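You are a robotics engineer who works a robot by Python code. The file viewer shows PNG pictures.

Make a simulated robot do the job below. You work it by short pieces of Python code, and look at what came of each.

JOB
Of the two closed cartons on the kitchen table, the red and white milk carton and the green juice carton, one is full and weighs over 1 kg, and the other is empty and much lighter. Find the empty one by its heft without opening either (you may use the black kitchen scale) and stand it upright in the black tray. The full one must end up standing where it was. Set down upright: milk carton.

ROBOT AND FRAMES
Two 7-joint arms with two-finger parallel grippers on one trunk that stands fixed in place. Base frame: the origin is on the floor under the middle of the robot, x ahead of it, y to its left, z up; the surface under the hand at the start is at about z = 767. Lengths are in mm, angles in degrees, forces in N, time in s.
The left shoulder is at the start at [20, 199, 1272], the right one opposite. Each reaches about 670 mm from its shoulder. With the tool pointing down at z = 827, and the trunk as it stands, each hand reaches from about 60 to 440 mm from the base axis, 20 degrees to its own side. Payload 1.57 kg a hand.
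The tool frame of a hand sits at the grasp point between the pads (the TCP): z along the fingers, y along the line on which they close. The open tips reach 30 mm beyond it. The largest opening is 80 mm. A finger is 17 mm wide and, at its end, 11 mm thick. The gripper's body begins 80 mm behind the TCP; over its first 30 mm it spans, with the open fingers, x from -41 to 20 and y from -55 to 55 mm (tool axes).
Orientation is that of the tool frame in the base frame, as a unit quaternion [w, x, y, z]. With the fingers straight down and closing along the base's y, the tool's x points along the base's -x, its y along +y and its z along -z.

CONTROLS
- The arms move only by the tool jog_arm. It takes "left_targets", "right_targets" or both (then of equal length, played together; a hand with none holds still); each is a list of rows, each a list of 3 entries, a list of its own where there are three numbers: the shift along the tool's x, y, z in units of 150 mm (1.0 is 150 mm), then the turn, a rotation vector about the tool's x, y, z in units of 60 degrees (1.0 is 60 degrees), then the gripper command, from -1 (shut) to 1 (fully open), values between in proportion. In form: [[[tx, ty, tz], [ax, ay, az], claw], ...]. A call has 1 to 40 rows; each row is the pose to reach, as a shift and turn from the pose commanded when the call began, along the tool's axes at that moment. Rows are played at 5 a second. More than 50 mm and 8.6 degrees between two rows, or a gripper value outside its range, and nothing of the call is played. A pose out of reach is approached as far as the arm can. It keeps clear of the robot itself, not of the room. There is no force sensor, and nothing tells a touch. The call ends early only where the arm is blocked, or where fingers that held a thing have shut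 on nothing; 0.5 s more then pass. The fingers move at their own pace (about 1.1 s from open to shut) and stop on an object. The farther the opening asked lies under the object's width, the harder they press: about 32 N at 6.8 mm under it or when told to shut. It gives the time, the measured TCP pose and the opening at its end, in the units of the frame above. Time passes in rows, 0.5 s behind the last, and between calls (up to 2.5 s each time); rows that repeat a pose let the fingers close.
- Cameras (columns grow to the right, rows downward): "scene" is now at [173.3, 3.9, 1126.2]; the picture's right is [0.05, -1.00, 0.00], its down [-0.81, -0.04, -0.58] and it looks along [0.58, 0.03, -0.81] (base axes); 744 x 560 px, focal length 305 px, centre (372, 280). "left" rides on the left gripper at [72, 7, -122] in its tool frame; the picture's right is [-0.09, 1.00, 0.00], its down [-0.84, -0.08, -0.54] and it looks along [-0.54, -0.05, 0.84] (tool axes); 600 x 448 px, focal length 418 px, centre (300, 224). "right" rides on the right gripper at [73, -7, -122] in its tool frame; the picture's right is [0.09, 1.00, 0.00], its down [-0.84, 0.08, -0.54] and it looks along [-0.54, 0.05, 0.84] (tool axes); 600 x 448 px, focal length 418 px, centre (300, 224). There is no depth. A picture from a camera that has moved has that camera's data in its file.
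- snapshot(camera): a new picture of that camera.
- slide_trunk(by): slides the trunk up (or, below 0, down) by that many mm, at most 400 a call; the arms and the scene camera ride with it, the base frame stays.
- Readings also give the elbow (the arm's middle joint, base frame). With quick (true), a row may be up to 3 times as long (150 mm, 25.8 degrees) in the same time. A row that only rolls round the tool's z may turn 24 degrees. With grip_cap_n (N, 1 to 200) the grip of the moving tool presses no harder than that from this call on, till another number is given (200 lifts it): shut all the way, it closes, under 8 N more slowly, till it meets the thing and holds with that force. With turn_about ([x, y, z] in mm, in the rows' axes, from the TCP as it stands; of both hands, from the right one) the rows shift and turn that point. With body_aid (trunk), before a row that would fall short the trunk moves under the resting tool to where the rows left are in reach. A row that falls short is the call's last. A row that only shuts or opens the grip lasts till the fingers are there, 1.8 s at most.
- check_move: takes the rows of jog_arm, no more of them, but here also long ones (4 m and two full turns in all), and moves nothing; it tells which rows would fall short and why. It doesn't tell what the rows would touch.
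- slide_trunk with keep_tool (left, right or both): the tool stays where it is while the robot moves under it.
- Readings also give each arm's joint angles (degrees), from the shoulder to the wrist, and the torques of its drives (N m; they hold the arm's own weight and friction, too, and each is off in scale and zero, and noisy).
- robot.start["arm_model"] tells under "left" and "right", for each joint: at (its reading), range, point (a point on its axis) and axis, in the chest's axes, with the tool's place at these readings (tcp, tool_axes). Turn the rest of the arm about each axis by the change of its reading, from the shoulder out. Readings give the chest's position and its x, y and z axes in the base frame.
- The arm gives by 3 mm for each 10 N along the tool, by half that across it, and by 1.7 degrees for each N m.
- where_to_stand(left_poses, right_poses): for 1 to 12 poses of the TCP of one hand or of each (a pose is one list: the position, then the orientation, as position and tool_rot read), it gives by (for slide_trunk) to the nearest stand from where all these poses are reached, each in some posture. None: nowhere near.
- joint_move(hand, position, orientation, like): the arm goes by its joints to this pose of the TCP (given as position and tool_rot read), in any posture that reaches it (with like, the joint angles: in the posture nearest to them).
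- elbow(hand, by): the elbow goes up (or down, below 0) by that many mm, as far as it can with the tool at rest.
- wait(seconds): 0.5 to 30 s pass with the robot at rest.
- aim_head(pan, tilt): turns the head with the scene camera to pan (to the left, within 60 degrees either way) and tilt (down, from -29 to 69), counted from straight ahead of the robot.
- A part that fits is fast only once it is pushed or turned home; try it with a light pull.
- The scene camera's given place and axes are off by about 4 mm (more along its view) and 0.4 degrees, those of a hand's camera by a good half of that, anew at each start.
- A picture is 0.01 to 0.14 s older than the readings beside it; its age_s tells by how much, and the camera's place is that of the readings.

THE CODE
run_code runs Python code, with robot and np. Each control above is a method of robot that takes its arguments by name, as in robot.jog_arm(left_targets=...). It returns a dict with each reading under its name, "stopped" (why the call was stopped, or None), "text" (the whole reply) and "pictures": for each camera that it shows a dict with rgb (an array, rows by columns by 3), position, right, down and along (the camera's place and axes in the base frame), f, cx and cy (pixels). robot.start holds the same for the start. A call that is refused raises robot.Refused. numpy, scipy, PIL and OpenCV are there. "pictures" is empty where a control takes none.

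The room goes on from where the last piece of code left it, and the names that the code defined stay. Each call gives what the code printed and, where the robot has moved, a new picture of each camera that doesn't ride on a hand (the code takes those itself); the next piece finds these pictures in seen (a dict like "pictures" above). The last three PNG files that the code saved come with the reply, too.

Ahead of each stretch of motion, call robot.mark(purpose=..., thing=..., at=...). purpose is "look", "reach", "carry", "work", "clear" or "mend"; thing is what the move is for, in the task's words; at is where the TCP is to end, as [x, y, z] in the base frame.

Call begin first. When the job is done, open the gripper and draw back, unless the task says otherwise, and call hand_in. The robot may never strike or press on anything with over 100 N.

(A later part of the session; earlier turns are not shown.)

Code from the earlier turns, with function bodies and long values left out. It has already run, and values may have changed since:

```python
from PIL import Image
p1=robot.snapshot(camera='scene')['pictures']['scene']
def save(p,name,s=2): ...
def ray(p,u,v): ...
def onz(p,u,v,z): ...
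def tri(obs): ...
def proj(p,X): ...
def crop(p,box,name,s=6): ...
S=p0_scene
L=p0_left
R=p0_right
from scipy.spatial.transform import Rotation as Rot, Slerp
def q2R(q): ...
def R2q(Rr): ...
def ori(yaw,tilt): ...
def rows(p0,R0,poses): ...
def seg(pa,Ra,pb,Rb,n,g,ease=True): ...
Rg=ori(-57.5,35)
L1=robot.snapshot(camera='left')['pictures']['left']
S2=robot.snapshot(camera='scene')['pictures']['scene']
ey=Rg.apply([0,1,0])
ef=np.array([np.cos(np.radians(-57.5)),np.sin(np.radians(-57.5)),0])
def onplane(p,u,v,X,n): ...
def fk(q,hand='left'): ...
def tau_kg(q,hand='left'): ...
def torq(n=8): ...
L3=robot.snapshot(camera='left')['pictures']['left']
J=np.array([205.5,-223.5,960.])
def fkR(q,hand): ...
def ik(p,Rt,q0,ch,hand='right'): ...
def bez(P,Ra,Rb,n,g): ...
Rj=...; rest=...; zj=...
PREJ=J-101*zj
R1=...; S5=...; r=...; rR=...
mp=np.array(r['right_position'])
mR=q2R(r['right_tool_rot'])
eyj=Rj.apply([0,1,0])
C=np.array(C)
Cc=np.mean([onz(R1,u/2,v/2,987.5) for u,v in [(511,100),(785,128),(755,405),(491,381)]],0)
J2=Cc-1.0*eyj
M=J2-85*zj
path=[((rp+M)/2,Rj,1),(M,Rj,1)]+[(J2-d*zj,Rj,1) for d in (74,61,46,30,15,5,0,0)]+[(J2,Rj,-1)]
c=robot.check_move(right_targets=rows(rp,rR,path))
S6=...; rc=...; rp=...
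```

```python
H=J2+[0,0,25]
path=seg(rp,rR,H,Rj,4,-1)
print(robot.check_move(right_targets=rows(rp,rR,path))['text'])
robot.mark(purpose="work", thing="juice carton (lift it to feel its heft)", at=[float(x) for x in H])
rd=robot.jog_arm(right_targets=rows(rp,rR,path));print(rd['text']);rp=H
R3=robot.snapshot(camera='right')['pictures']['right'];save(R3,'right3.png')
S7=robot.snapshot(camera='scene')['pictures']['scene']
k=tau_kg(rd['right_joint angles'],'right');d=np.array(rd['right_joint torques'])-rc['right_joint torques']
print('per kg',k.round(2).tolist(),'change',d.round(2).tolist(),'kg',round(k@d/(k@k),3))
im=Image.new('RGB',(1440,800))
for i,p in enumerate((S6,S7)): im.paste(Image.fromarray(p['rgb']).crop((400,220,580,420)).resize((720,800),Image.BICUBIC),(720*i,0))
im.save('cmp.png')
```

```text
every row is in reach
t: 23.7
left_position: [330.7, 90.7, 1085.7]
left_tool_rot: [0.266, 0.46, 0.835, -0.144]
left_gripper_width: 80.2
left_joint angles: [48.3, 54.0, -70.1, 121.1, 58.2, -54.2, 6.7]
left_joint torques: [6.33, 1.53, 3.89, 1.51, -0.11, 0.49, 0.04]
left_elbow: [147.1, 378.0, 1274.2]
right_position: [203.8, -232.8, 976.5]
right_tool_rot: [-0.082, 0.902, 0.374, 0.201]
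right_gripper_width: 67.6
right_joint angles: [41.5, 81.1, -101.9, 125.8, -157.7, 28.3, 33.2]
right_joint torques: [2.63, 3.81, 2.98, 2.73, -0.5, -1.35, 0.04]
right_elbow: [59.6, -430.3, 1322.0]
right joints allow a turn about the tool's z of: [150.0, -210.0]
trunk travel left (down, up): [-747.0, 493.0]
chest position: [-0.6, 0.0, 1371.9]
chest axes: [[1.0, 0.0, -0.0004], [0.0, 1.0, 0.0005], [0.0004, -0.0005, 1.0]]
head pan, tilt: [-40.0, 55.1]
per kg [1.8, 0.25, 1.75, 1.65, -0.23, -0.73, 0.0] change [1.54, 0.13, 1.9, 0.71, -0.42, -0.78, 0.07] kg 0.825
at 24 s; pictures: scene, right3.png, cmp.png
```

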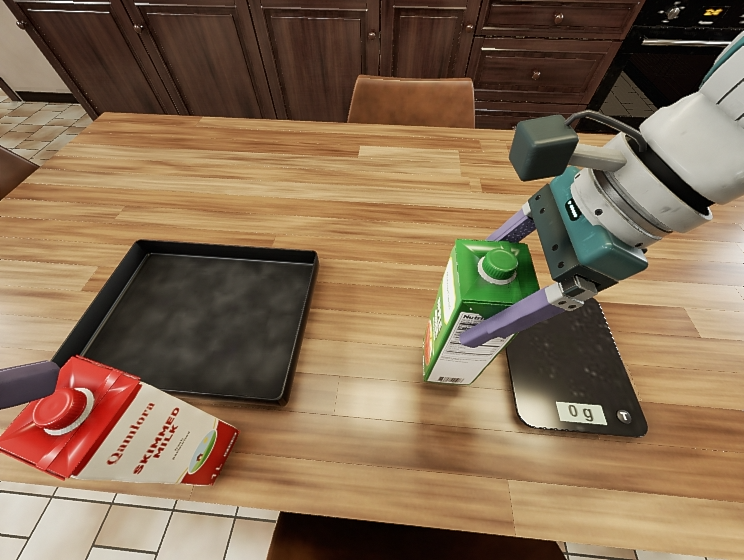

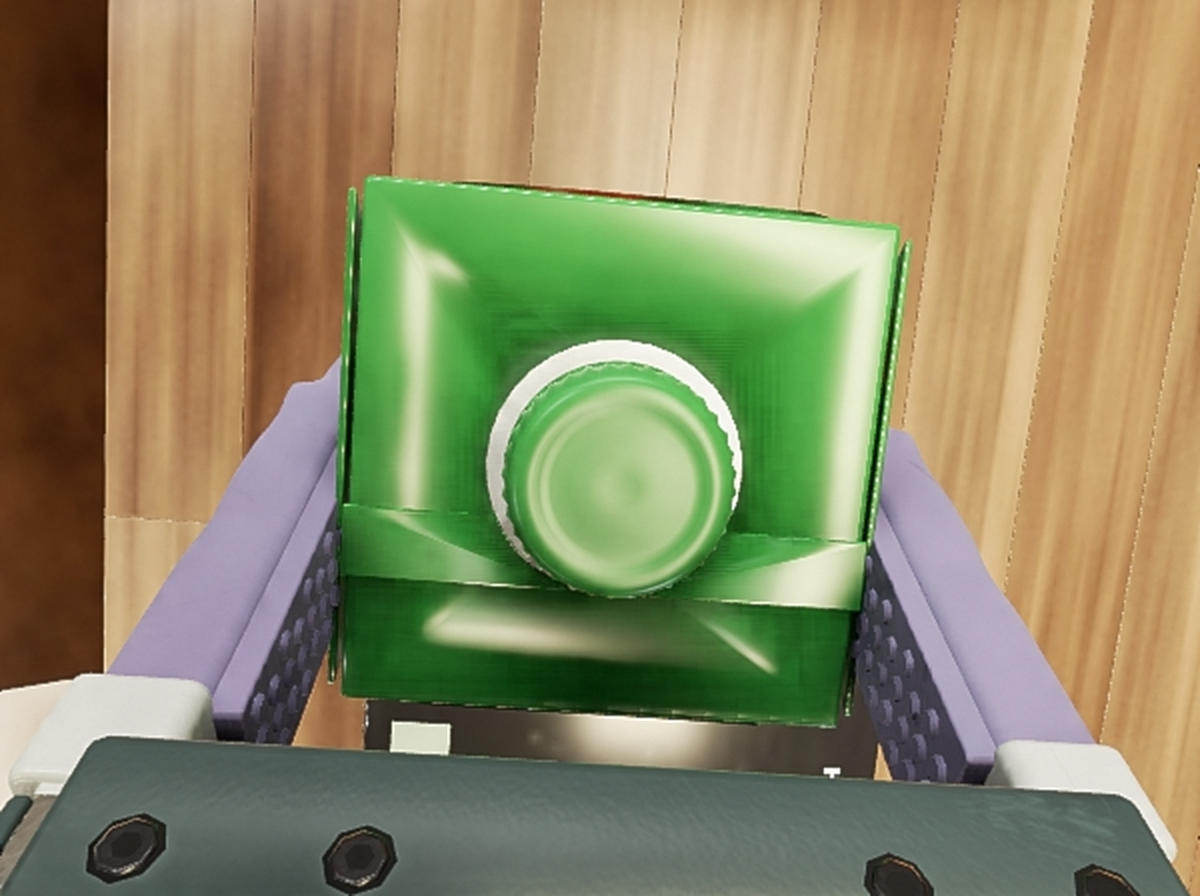

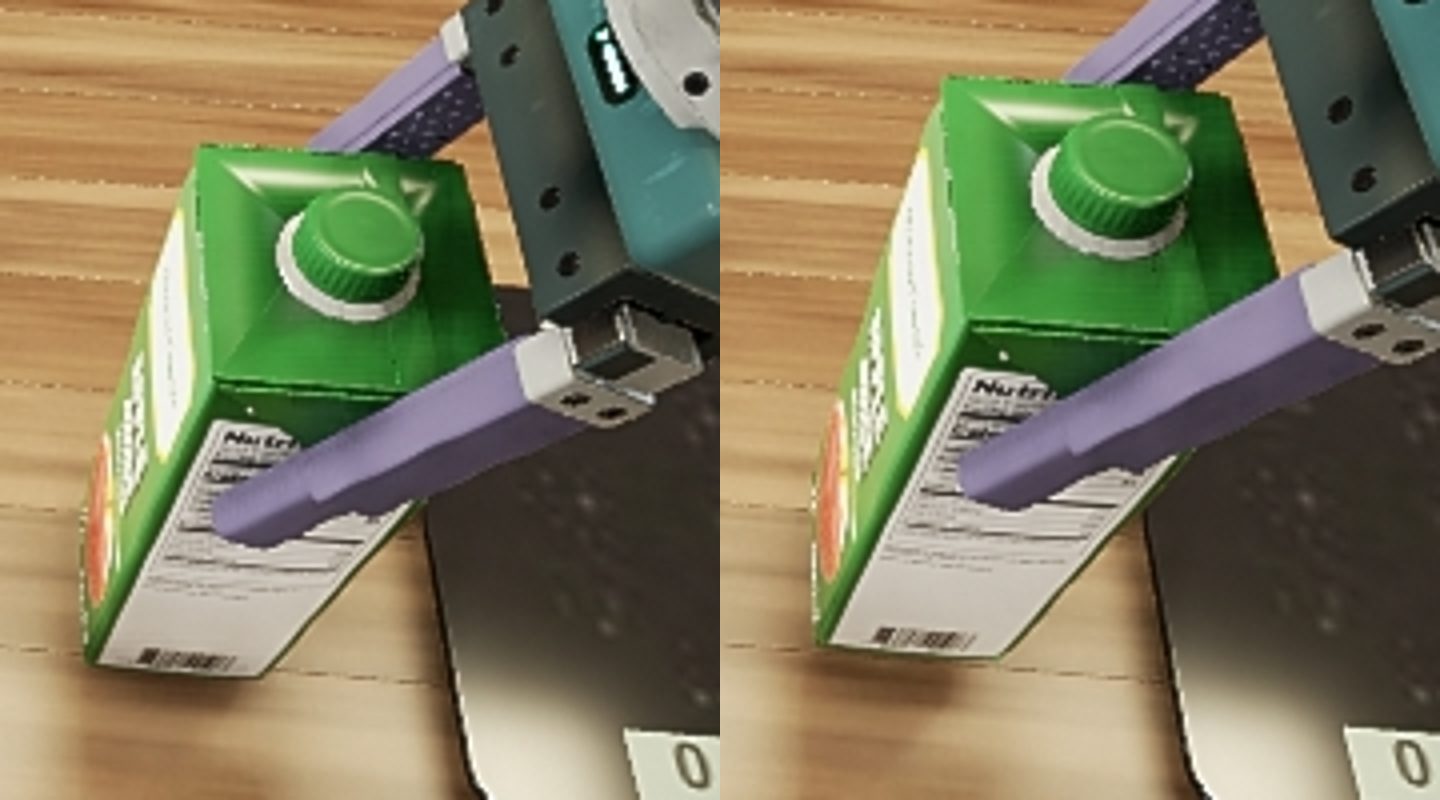

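```python
robot.mark(purpose="carry", thing="full juice carton, back to where it was", at=[float(x) for x in J2])
path=[(J2+[0,0,h],Rj,-1) for h in (19,11,5,1.5,-0.5)]
re=robot.jog_arm(right_targets=rows(rp,rR,path));print(re['text']);rp=path[-1][0]
for E in ([205,-300,1115],[215,-290,1120],[225,-285,1110]):
    out=[(rp,Rj,1)]+[(J2-d*zj,Rj,1) for d in (12,35,62,88)]+bez([J2-88*zj,J2-110*zj,E],Rj,Rj,4,1)
    print(E,robot.check_move(right_targets=rows(rp,rR,out))['text'])
```

```text
t: 25.6
left_position: [330.7, 90.7, 1085.6]
left_tool_rot: [0.266, 0.46, 0.835, -0.144]
left_gripper_width: 80.2
left_joint angles: [48.2, 54.0, -70.1, 121.1, 58.2, -54.1, 6.7]
left_joint torques: [6.32, 1.74, 4.05, 1.46, -0.08, 0.51, 0.02]
left_elbow: [147.1, 378.0, 1274.2]
right_position: [204.6, -232.5, 951.8]
right_tool_rot: [-0.086, 0.902, 0.373, 0.2]
right_gripper_width: 67.6
right_joint angles: [38.0, 76.6, -101.3, 119.3, -162.1, 25.3, 36.7]
right_joint torques: [3.05, 5.7, 2.44, 1.94, -0.61, -0.62, -0.03]
right_elbow: [65.4, -425.8, 1310.3]
right joints allow a turn about the tool's z of: [250.0, -210.0]
trunk travel left (down, up): [-747.0, 493.0]
chest position: [-0.6, 0.1, 1372.0]
chest axes: [[1.0, 0.0, -0.0004], [0.0, 1.0, 0.0005], [0.0004, -0.0005, 1.0]]
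head pan, tilt: [-40.0, 55.1]
[205, -300, 1115] every row is in reach
[215, -290, 1120] every row is in reach
[225, -285, 1110] every row is in reach
at 26 s; pictures: scene
```

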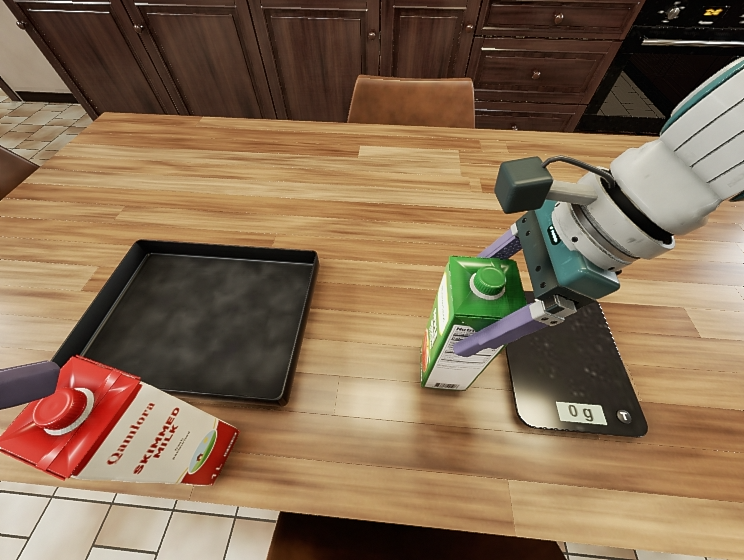

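```python
E=np.array([215,-290,1120.])
robot.mark(purpose="clear", thing="full juice carton", at=[float(x) for x in E])
out=[(rp,Rj,1)]+[(J2-d*zj,Rj,1) for d in (8,24,44,66,88)]+bez([J2-88*zj,J2-110*zj,E],Rj,Rj,5,1)
r=robot.jog_arm(right_targets=rows(rp,rR,out));print(r['text']);rp=E
S8=robot.snapshot(camera='scene')['pictures']['scene'];save(S8,'scene8.png')
L4=robot.snapshot(camera='left')['pictures']['left'];save(L4,'left4.png')
```

```text
t: 28.8
left_position: [331.0, 90.3, 1085.6]
left_tool_rot: [0.266, 0.46, 0.835, -0.144]
left_gripper_width: 80.2
left_joint angles: [48.2, 53.9, -70.2, 121.0, 58.2, -54.1, 6.7]
left_joint torques: [6.18, 1.19, 4.09, 1.47, -0.08, 0.46, 0.03]
left_elbow: [147.1, 378.0, 1274.2]
right_position: [214.7, -289.0, 1120.5]
right_tool_rot: [-0.082, 0.901, 0.374, 0.202]
right_gripper_width: 79.9
right_joint angles: [49.1, 112.1, -78.2, 138.8, -91.7, 37.4, -20.3]
right_joint torques: [0.26, 3.81, 1.89, 0.62, -0.15, -0.5, 0.04]
right_elbow: [-26.5, -429.7, 1420.9]
right joints allow a turn about the tool's z of: [190.0, -150.0]
trunk travel left (down, up): [-747.0, 493.0]
chest position: [-0.4, -0.2, 1372.3]
chest axes: [[1.0, 0.0, 0.0], [0.0, 1.0, 0.0], [0.0, 0.0, 1.0]]
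head pan, tilt: [-40.0, 55.1]
at 29 s; pictures: scene, scene8.png, left4.png
```

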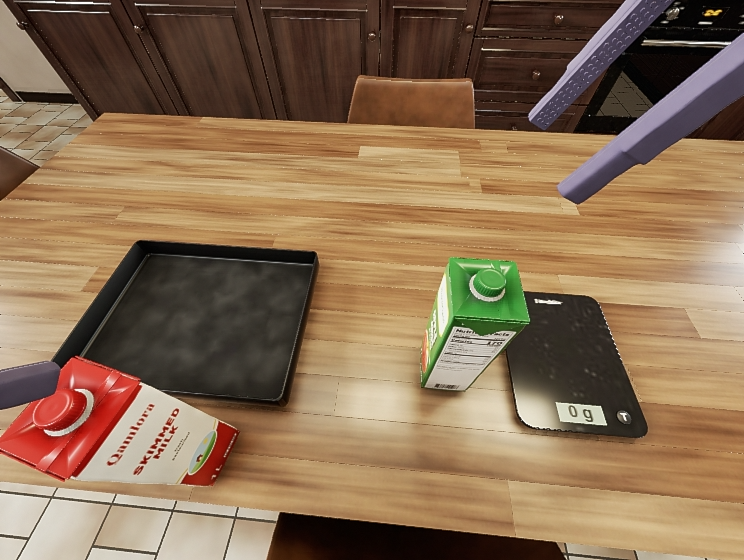

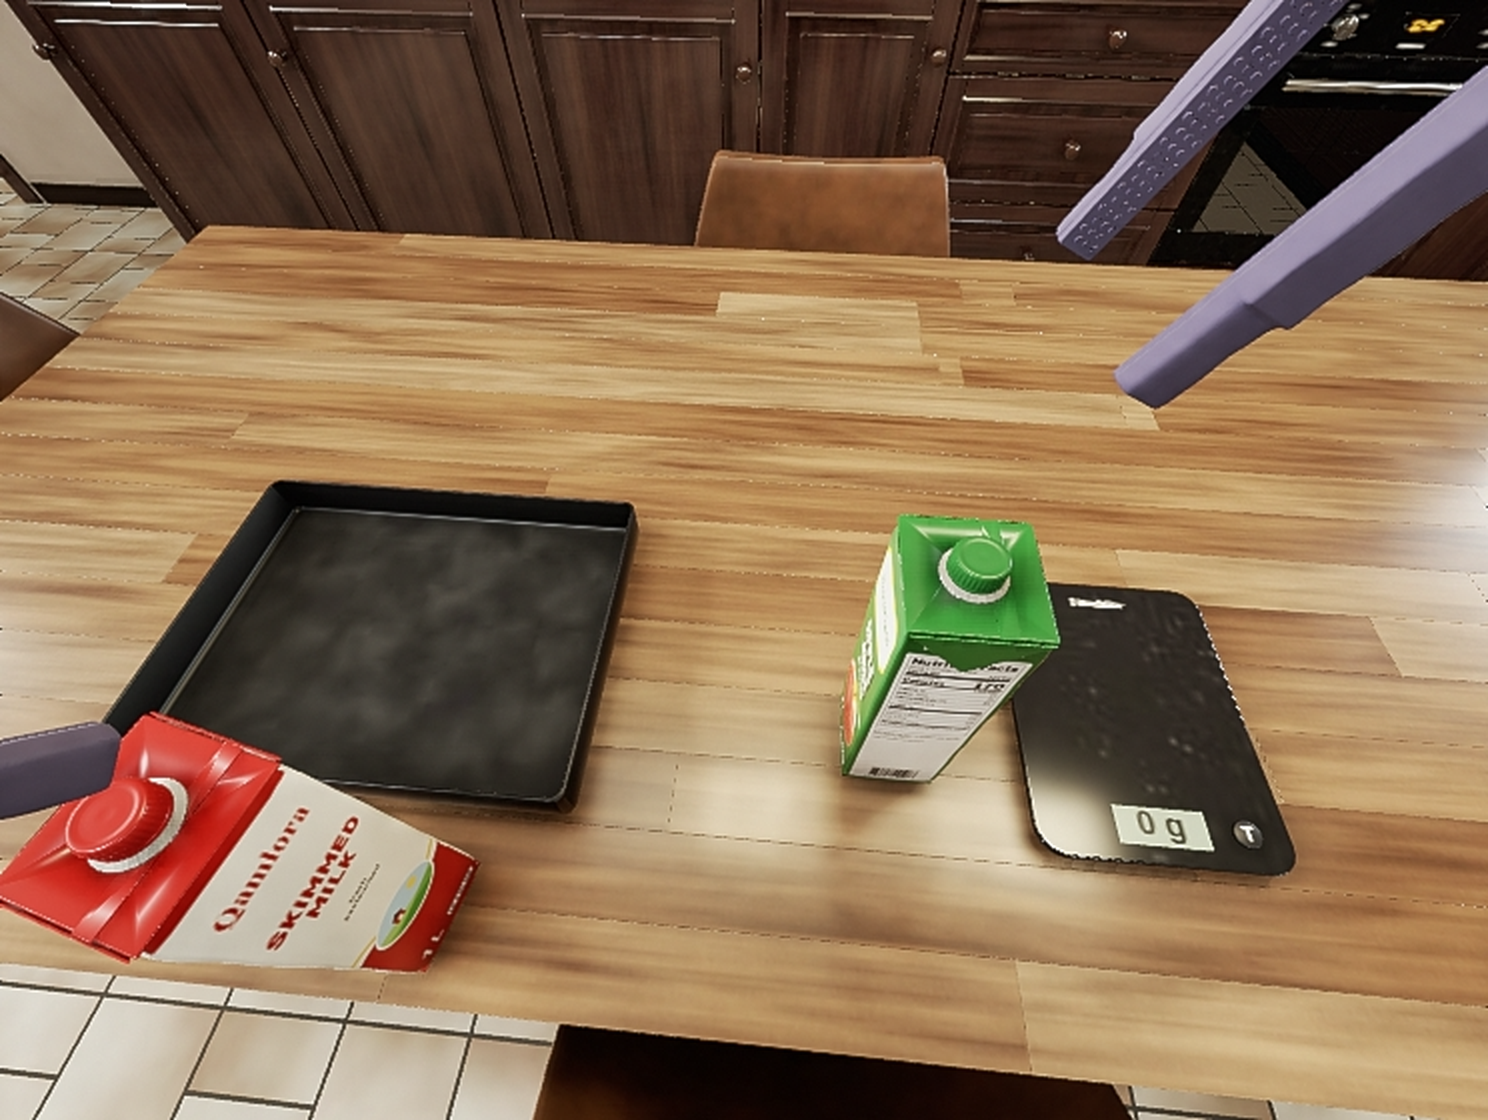

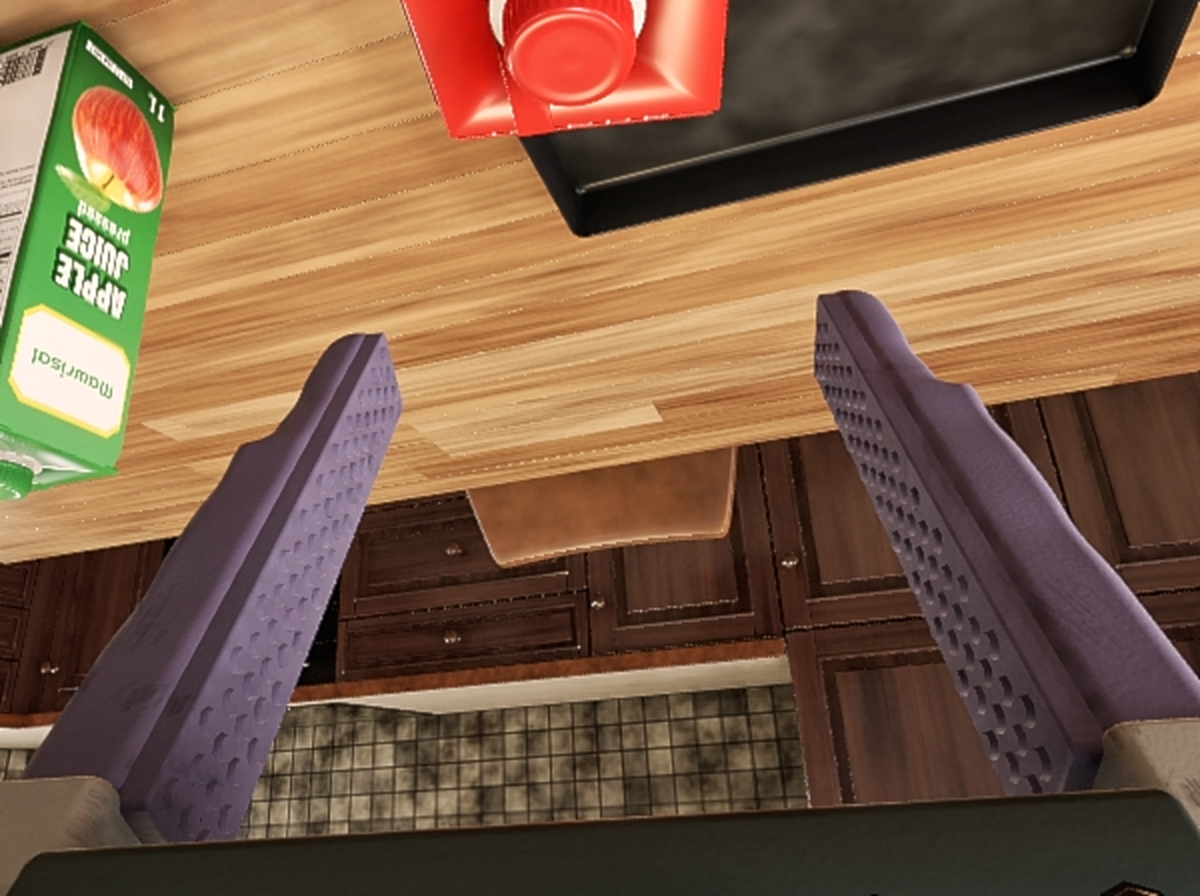

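```python
mp=np.array(r['left_position']);mR=q2R(r['left_tool_rot'])
A=[tri([(L4,a[0]/2,a[1]/2),(L3,b[0]/2,b[1]/2)]) for a,b in [((451,138),(456,532)),((720,113),(783,505))]]
print(A,[mR.inv().apply(a[0]-mp) for a in A])
print([mR.inv().apply(onz(L4,u/2,v/2,992.5)-mp) for u,v in [(451,138),(720,113),(404,2),(727,2)]])
cp=mp.copy();cR=Rg
G3=np.array([332.2,89.4,956.]);Rp=ori(-35,35);P=np.array([472,18,961.])
c=robot.check_move(left_targets=rows(cp,cR,[(G3,Rg,1),(G3+[0,0,70],Rg,1),(P+[0,0,65],Rp,1),(P-[0,0,5],Rp,1),(P-110*Rp.apply([0,0,1]),Rp,1),(P-180*Rp.apply([0,0,1]),Rp,1)]))
print(c['text'],(G3-mp)@ey)
print('tray floor',tri([(S,1018/2,502/2),(L,93/2,415/2),(R,489/2,295/2),(S5,624/2,529/2),(L4,579/2,190/2)]),tri([(S,737/2,321/2),(L,502/2,641/2),(R,800/2,614/2),(S5,297/2,507/2),(L4,1133/2,51/2)]))
```

```text
[(array([320.9,  43.9, 993.3]), [np.float64(1.0), np.float64(1.0)]), (array([377.7,  79.1, 992.7]), [np.float64(1.3), np.float64(1.3)])] [array([ 25.5, -33.8,  94.7]), array([25.4, 33. , 95.9])]
[array([ 25.4, -35. ,  95.8]), array([25.2, 31.8, 96.3]), array([ 57.5, -35.3,  73.2]), array([51. , 31.4, 78.1])]
every row is in reach 0.5285000874633166
tray floor (array([ 485.3, -187.4,  783.6]), [np.float64(3.7), np.float64(3.8), np.float64(4.7), np.float64(5.2), np.float64(2.2)]) (array([721.2,  38.7, 772.5]), [np.float64(1.8), np.float64(1.8), np.float64(2.3), np.float64(1.0), np.float64(2.4)])
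at 29 s; pictures: scene
```

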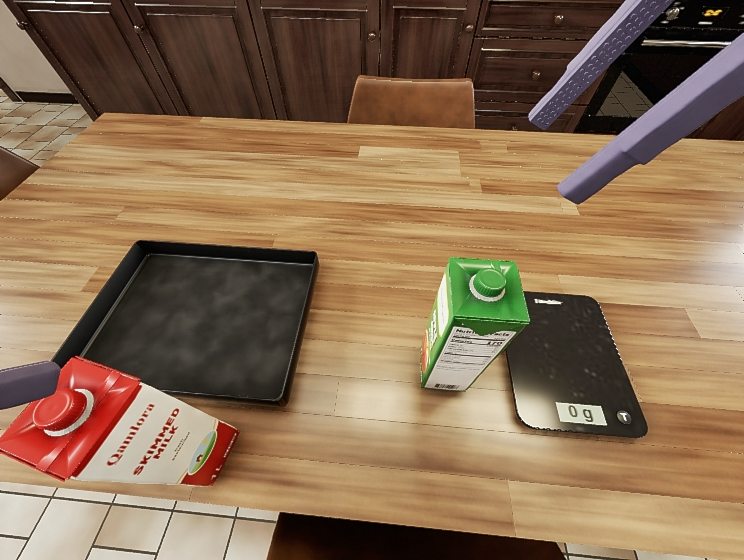

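```python
G3=mp+1.5*ef-0.5*ey;G3[2]=956
robot.mark(purpose="mend", thing="milk carton (grip it anew after the slip)", at=[float(x) for x in G3])
robot.aim_head(pan=5,tilt=52)
ra=robot.jog_arm(left_targets=rows(cp,cR,seg(cp,cR,G3,Rg,8,1)+[(G3,Rg,1),(G3,Rg,-1),(G3,Rg,-1)]),grip_cap_n=22)
print(ra['text']);cp=G3
L5=robot.snapshot(camera='left')['pictures']['left'];save(L5,'left5.png')
S9=robot.snapshot(camera='scene')['pictures']['scene']
```

```text
t: 33.9
left_position: [332.3, 87.1, 955.7]
left_tool_rot: [0.265, 0.459, 0.835, -0.146]
left_gripper_width: 67.8
left_joint angles: [35.7, 43.3, -76.7, 95.3, 50.6, -34.3, -4.2]
left_joint torques: [6.52, 2.1, 3.68, 2.1, -0.02, 0.5, 0.04]
left_elbow: [139.2, 346.2, 1218.9]
right_position: [214.7, -289.1, 1120.5]
right_tool_rot: [-0.082, 0.901, 0.374, 0.202]
right_gripper_width: 79.9
right_joint angles: [49.1, 112.1, -78.2, 138.8, -91.7, 37.3, -20.3]
right_joint torques: [0.65, 4.13, 2.12, 0.52, -0.06, -0.43, -0.02]
right_elbow: [-25.7, -433.0, 1420.8]
left joints allow a turn about the tool's z of: [280.0, -240.0]
trunk travel left (down, up): [-747.0, 493.0]
chest position: [-0.4, -0.2, 1372.3]
chest axes: [[1.0, 0.0, -0.0001], [0.0, 1.0, 0.0], [0.0001, 0.0, 1.0]]
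head pan, tilt: [5.0, 52.1]
at 34 s; pictures: scene, left5.png
```

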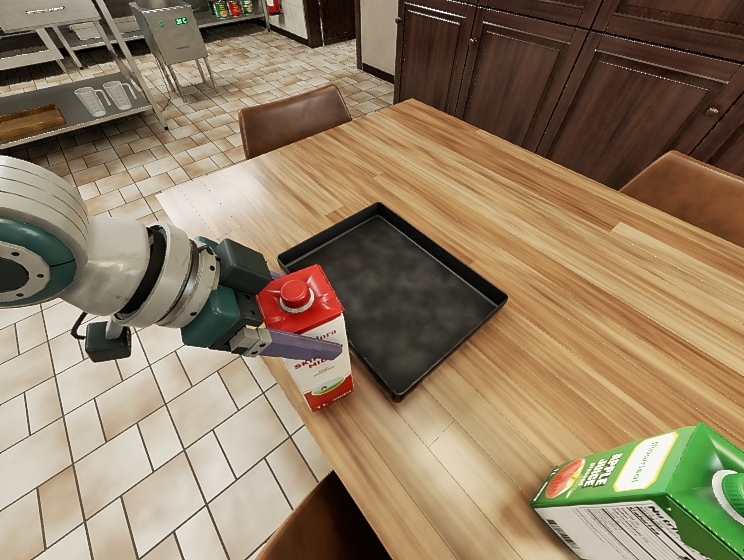

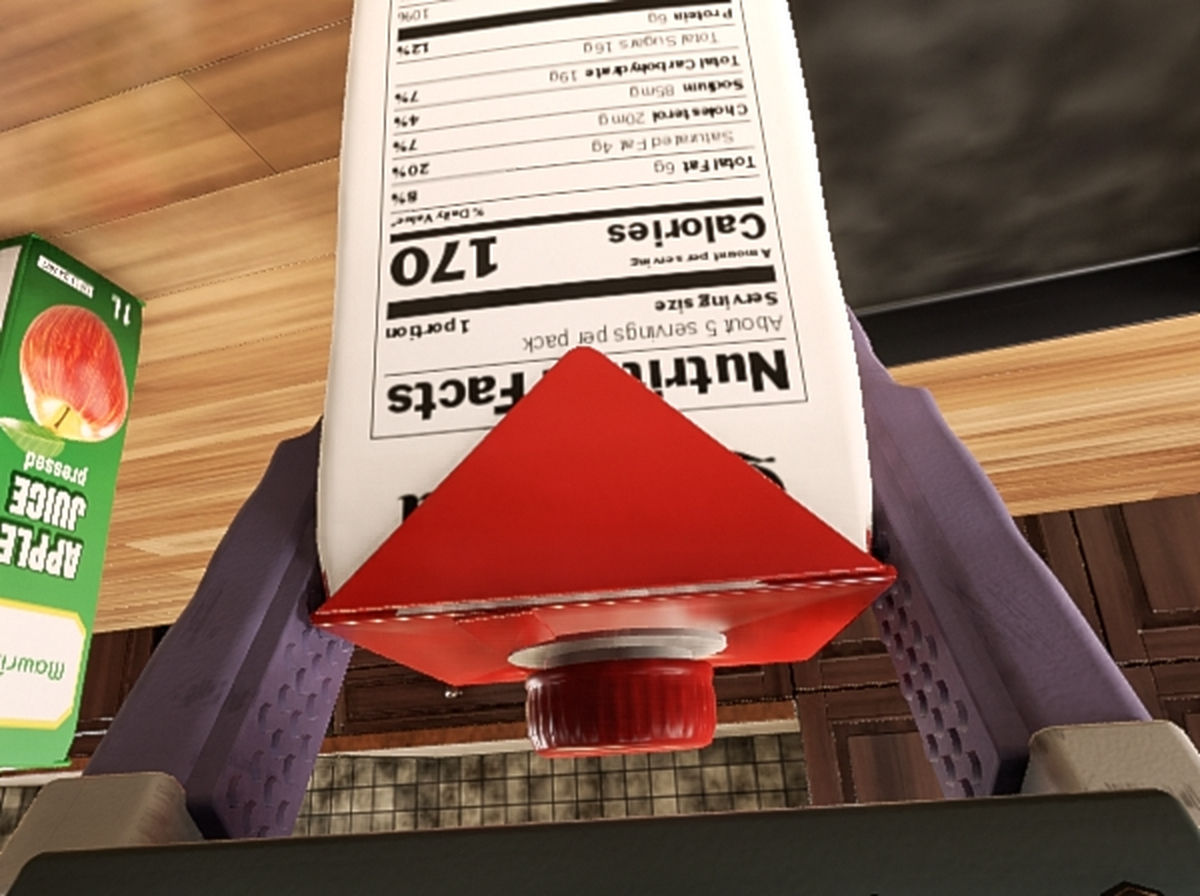

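```python
H=G3+[0,0,25]
robot.mark(purpose="work", thing="milk carton (lift it to feel its heft)", at=[float(x) for x in H])
rb=robot.jog_arm(left_targets=rows(cp,cR,seg(cp,cR,H,Rg,4,-1)))
print(rb['text']); cp=H
L6=robot.snapshot(camera='left')['pictures']['left'];save(L6,'left6.png')
k=tau_kg(rb['left_joint angles']);d=np.array(rb['left_joint torques'])-ra['left_joint torques']
print('per kg',k.round(2).tolist(),'change',d.round(2).tolist(),'kg',round(k@d/(k@k),3))
```

```text
t: 35.1
left_position: [332.2, 89.6, 981.5]
left_tool_rot: [0.265, 0.459, 0.835, -0.147]
left_gripper_width: 67.8
left_joint angles: [37.3, 46.0, -75.2, 101.6, 50.7, -38.6, -1.6]
left_joint torques: [7.71, 1.84, 4.46, 2.69, 0.09, 0.98, 0.0]
left_elbow: [137.2, 352.3, 1230.2]
right_position: [214.6, -289.1, 1120.5]
right_tool_rot: [-0.082, 0.901, 0.374, 0.202]
right_gripper_width: 79.9
right_joint angles: [49.1, 112.1, -78.2, 138.8, -91.6, 37.3, -20.3]
right_joint torques: [0.7, 4.14, 1.98, 0.57, -0.08, -0.38, 0.02]
right_elbow: [-25.7, -433.0, 1420.8]
left joints allow a turn about the tool's z of: [270.0, -230.0]
trunk travel left (down, up): [-747.0, 493.0]
chest position: [-0.5, -0.2, 1372.3]
chest axes: [[1.0, 0.0, -0.0002], [0.0, 1.0, 0.0], [0.0002, 0.0, 1.0]]
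head pan, tilt: [5.0, 52.1]
per kg [3.06, -0.86, 2.66, 2.05, 0.02, 1.19, -0.0] change [1.19, -0.26, 0.78, 0.59, 0.11, 0.48, -0.04] kg 0.339
at 35 s; pictures: scene, left6.png
```

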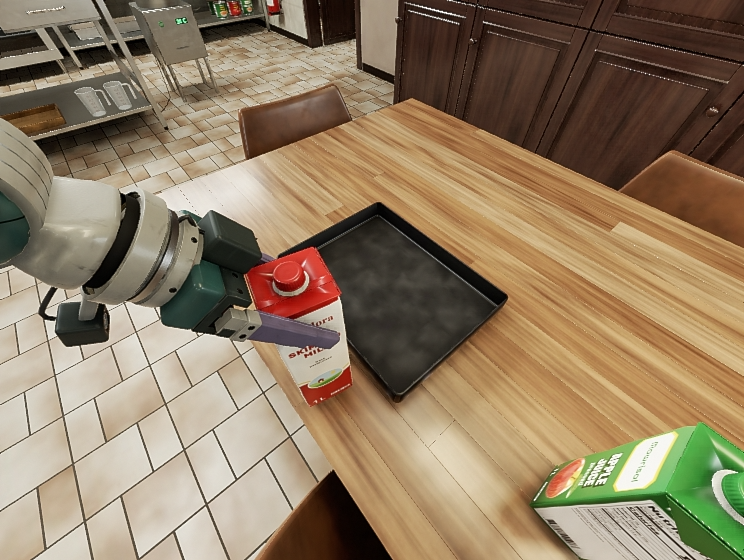

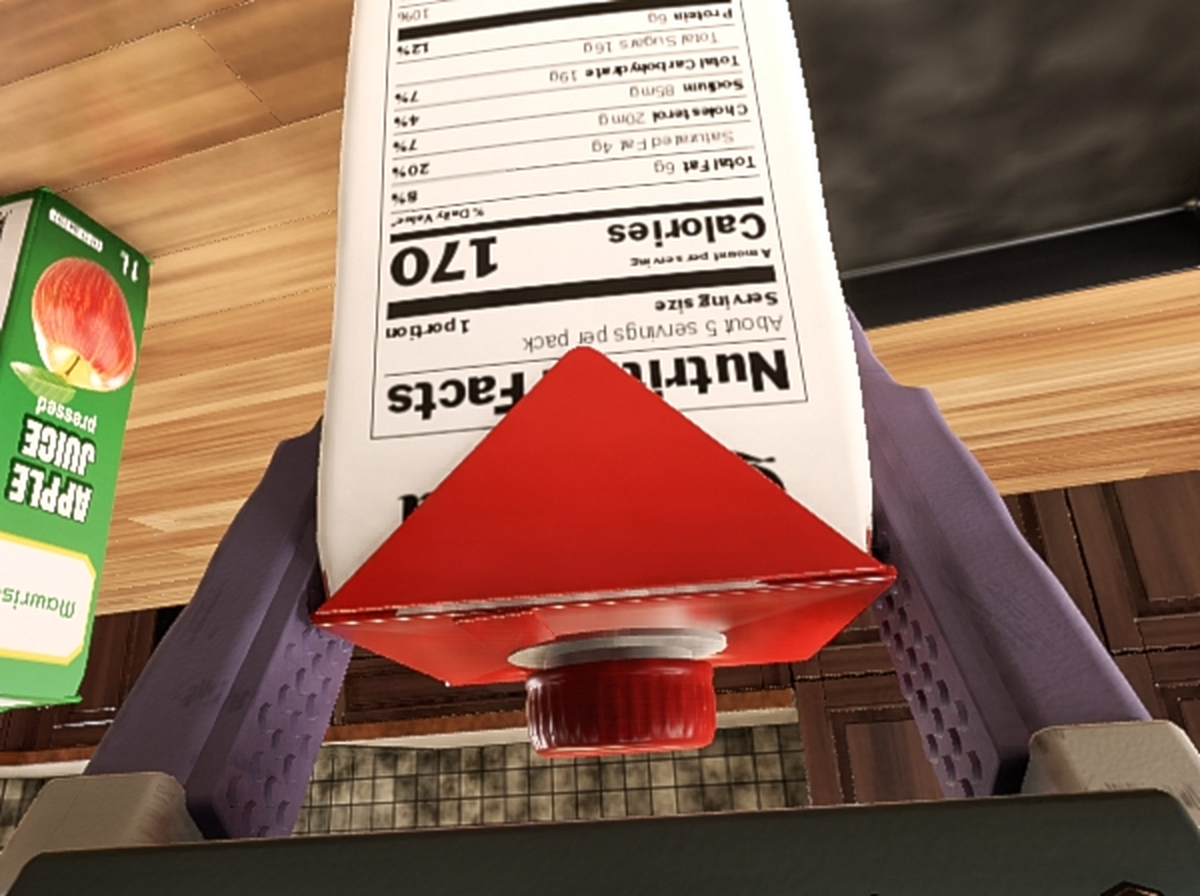

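```python
T=[]
for i in range(4):
    w=robot.wait(seconds=0.5);T.append(w['left_joint torques']);print(w['t'],w['left_position'],w['left_joint torques'],w['right_joint torques'])
d=np.mean(T,0)-ra['left_joint torques'];print(d.round(2).tolist(),round(k@d/(k@k),3))
```

```text
35.6 [332.2, 89.5, 981.7] [7.23, 1.26, 4.43, 2.72, -0.01, 0.88, -0.03] [0.46, 4.12, 2.09, 0.51, -0.05, -0.41, -0.01]
36.1 [332.1, 89.5, 981.6] [7.42, 1.16, 4.54, 2.48, -0.03, 0.89, -0.02] [0.61, 4.22, 2.11, 0.45, -0.07, -0.42, 0.01]
36.6 [332.1, 89.5, 981.6] [7.07, 1.52, 4.45, 2.56, -0.01, 0.88, -0.01] [0.64, 4.41, 1.91, 0.57, -0.07, -0.4, 0.01]
37.1 [332.1, 89.5, 981.6] [7.14, 1.18, 4.47, 2.54, 0.01, 0.87, -0.01] [0.51, 4.33, 2.19, 0.51, -0.05, -0.42, 0.01]
[0.7, -0.82, 0.79, 0.48, 0.01, 0.38, -0.06] 0.279
at 37 s; pictures: scene
```

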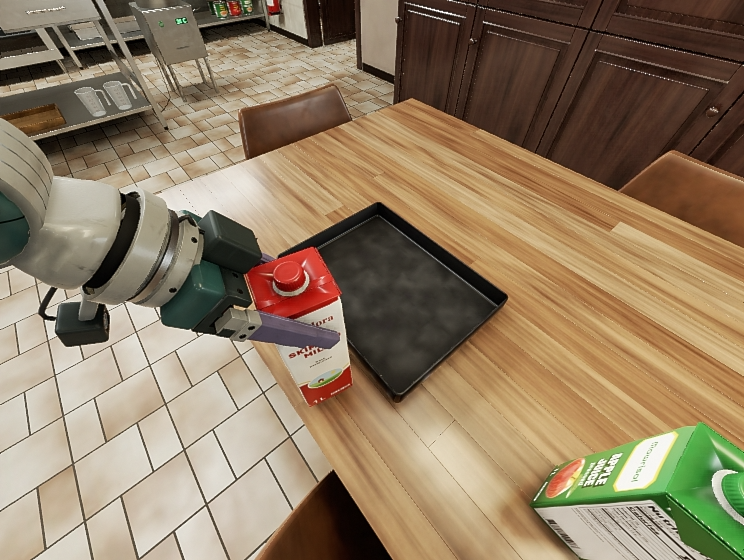

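```python
P=np.array([474,16,959.5]);Rp=ori(-37,35)
sl=Slerp([0,1],Rot.concatenate([Rg,Rp]))
prof=[(0,994),(0.01,1010),(0.06,1022),(0.18,1028),(0.35,1030),(0.54,1030),(0.72,1028),(0.87,1021),(0.96,1008),(1,992),(1,978),(1,968),(1,962.5),(1,959.5)]
path=[(np.r_[(G3*(1-s)+P*s)[:2],z],sl(s),-1) for s,z in prof]
c=robot.check_move(left_targets=rows(cp,cR,path+[(P-[0,0,5],Rp,-1)]));print(c['text'])
if 'every row' in c['text']:
    robot.mark(purpose="carry", thing="empty milk carton, into the black tray", at=[float(x) for x in P])
    r=robot.jog_arm(left_targets=rows(cp,cR,path));print(r['text']);cp,cR=P,Rp
    L7=robot.snapshot(camera='left')['pictures']['left'];save(L7,'left7.png')
    S10=robot.snapshot(camera='scene')['pictures']['scene'];crop(S10,(240,130,540,410),'s10.png',4)
    print(tau_kg(r['left_joint angles']).round(2).tolist())
```

```text
every row is in reach
t: 40.2
left_position: [474.3, 15.5, 958.8]
left_tool_rot: [0.287, 0.303, 0.904, -0.096]
left_gripper_width: 67.8
left_joint angles: [48.1, 5.5, -68.7, 44.3, 48.6, -35.5, 1.2]
left_joint torques: [10.22, -1.5, 2.32, 2.56, -0.13, 0.63, 0.05]
left_elbow: [206.4, 195.7, 1218.6]
right_position: [214.6, -289.1, 1120.5]
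right_tool_rot: [-0.082, 0.901, 0.374, 0.202]
right_gripper_width: 79.9
right_joint angles: [49.0, 112.1, -78.2, 138.8, -91.7, 37.3, -20.3]
right_joint torques: [0.56, 4.39, 2.16, 0.61, -0.06, -0.46, -0.03]
right_elbow: [-25.7, -433.0, 1420.8]
left joints allow a turn about the tool's z of: [190.0, -200.0]
trunk travel left (down, up): [-747.0, 493.0]
chest position: [-0.5, -0.2, 1372.3]
chest axes: [[1.0, 0.0, -0.0001], [0.0, 1.0, 0.0], [0.0001, 0.0, 1.0]]
head pan, tilt: [5.0, 52.1]
[4.46, -1.2, 1.76, 2.02, -0.02, 1.19, 0.0]
at 40 s; pictures: scene, left7.png, s10.png
```

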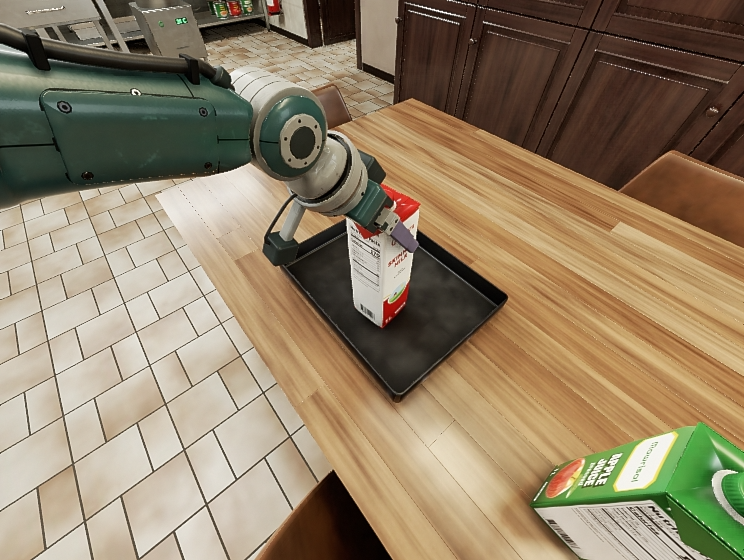

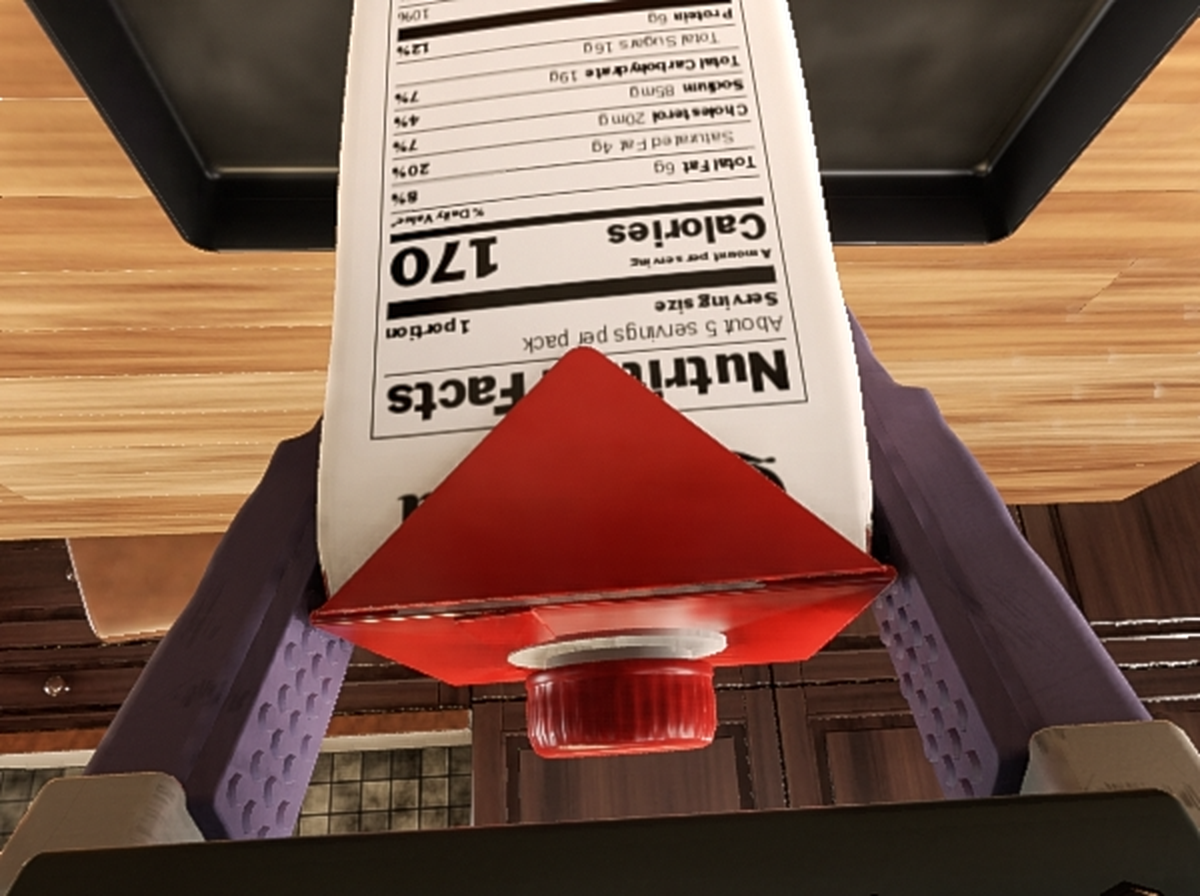

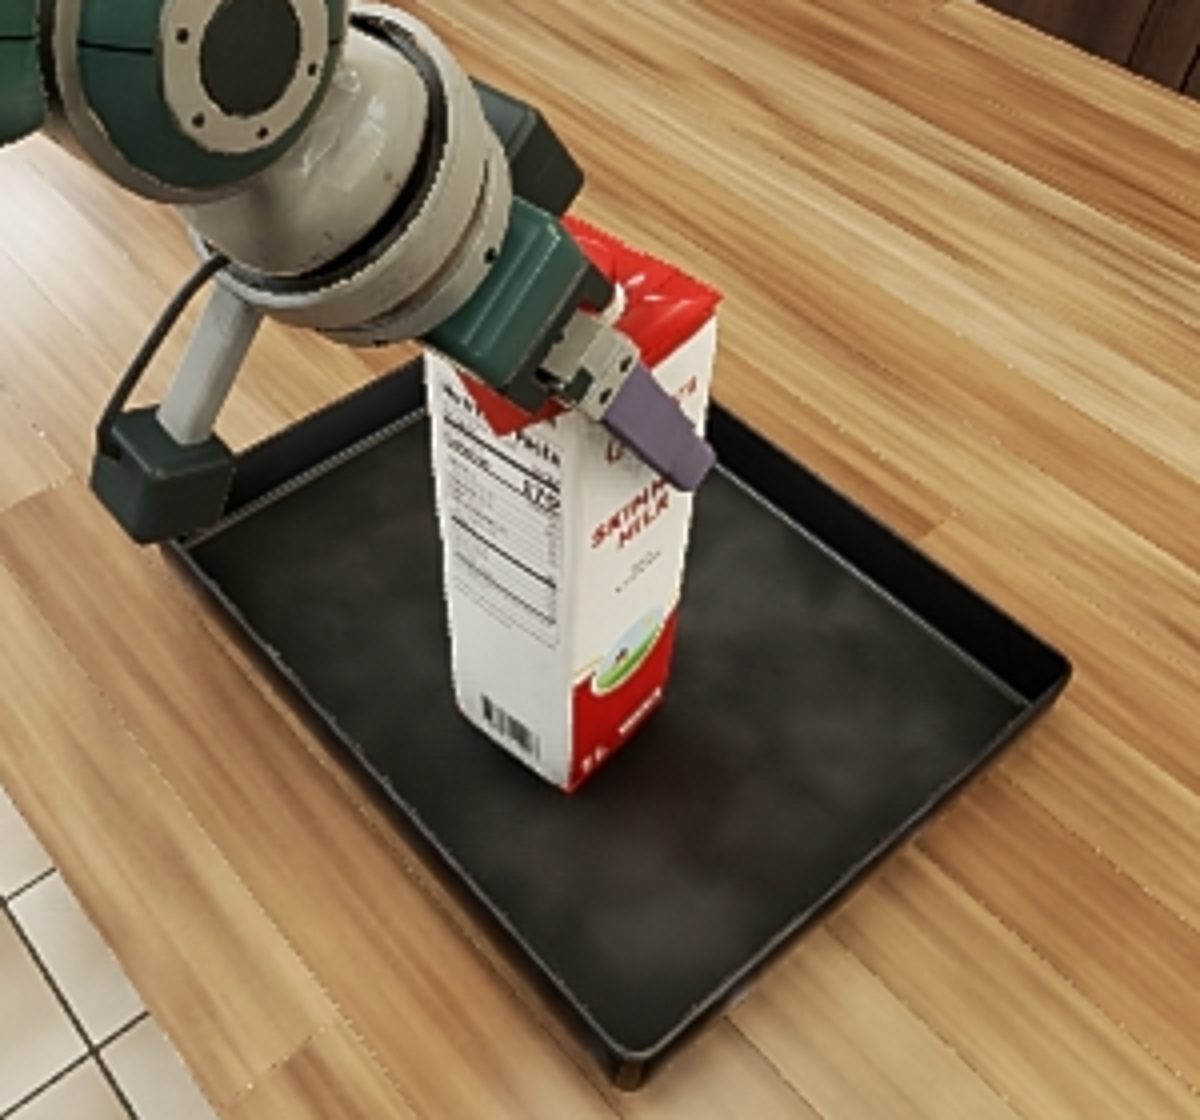

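```python
zp=Rp.apply([0,0,1]);P2=P-[0,0,0.8];E=P2-185*zp
out=[(P2,Rp,-1),(P2,Rp,1)]+[(P2-d*zp,Rp,1) for d in (8,24,46,72,102,132,158,176,185)]
c=robot.check_move(left_targets=rows(cp,cR,out));print(c['text'])
if 'every row' in c['text']:
    robot.mark(purpose="clear", thing="empty milk carton", at=[float(x) for x in E])
    r=robot.jog_arm(left_targets=rows(cp,cR,out));print(r['text']);cp=E
    L8=robot.snapshot(camera='left')['pictures']['left'];save(L8,'left8.png')
    R8=robot.snapshot(camera='right')['pictures']['right'];save(R8,'right8.png')
    S11=robot.snapshot(camera='scene')['pictures']['scene'];save(S11,'s11.png')
```

```text
every row is in reach
t: 43.1
left_position: [390.2, 80.2, 1110.1]
left_tool_rot: [0.288, 0.302, 0.904, -0.096]
left_gripper_width: 80.2
left_joint angles: [50.0, 41.8, -63.5, 115.2, 46.2, -68.1, 28.9]
left_joint torques: [8.06, 0.52, 4.26, 1.28, -0.16, 0.46, -0.04]
left_elbow: [176.5, 338.9, 1256.3]
right_position: [214.8, -289.0, 1120.5]
right_tool_rot: [-0.082, 0.901, 0.374, 0.202]
right_gripper_width: 79.9
right_joint angles: [49.1, 112.2, -78.1, 138.8, -91.4, 37.5, -20.4]
right_joint torques: [0.48, 4.28, 2.07, 0.78, -0.11, -0.36, 0.05]
right_elbow: [-25.7, -433.0, 1420.8]
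left joints allow a turn about the tool's z of: [230.0, -200.0]
trunk travel left (down, up): [-747.0, 493.0]
chest position: [-0.4, -0.2, 1371.5]
chest axes: [[1.0, 0.0, 0.0], [0.0, 1.0, 0.0], [0.0, 0.0, 1.0]]
head pan, tilt: [5.0, 52.1]
at 43 s; pictures: scene, left8.png, right8.png, s11.png
```

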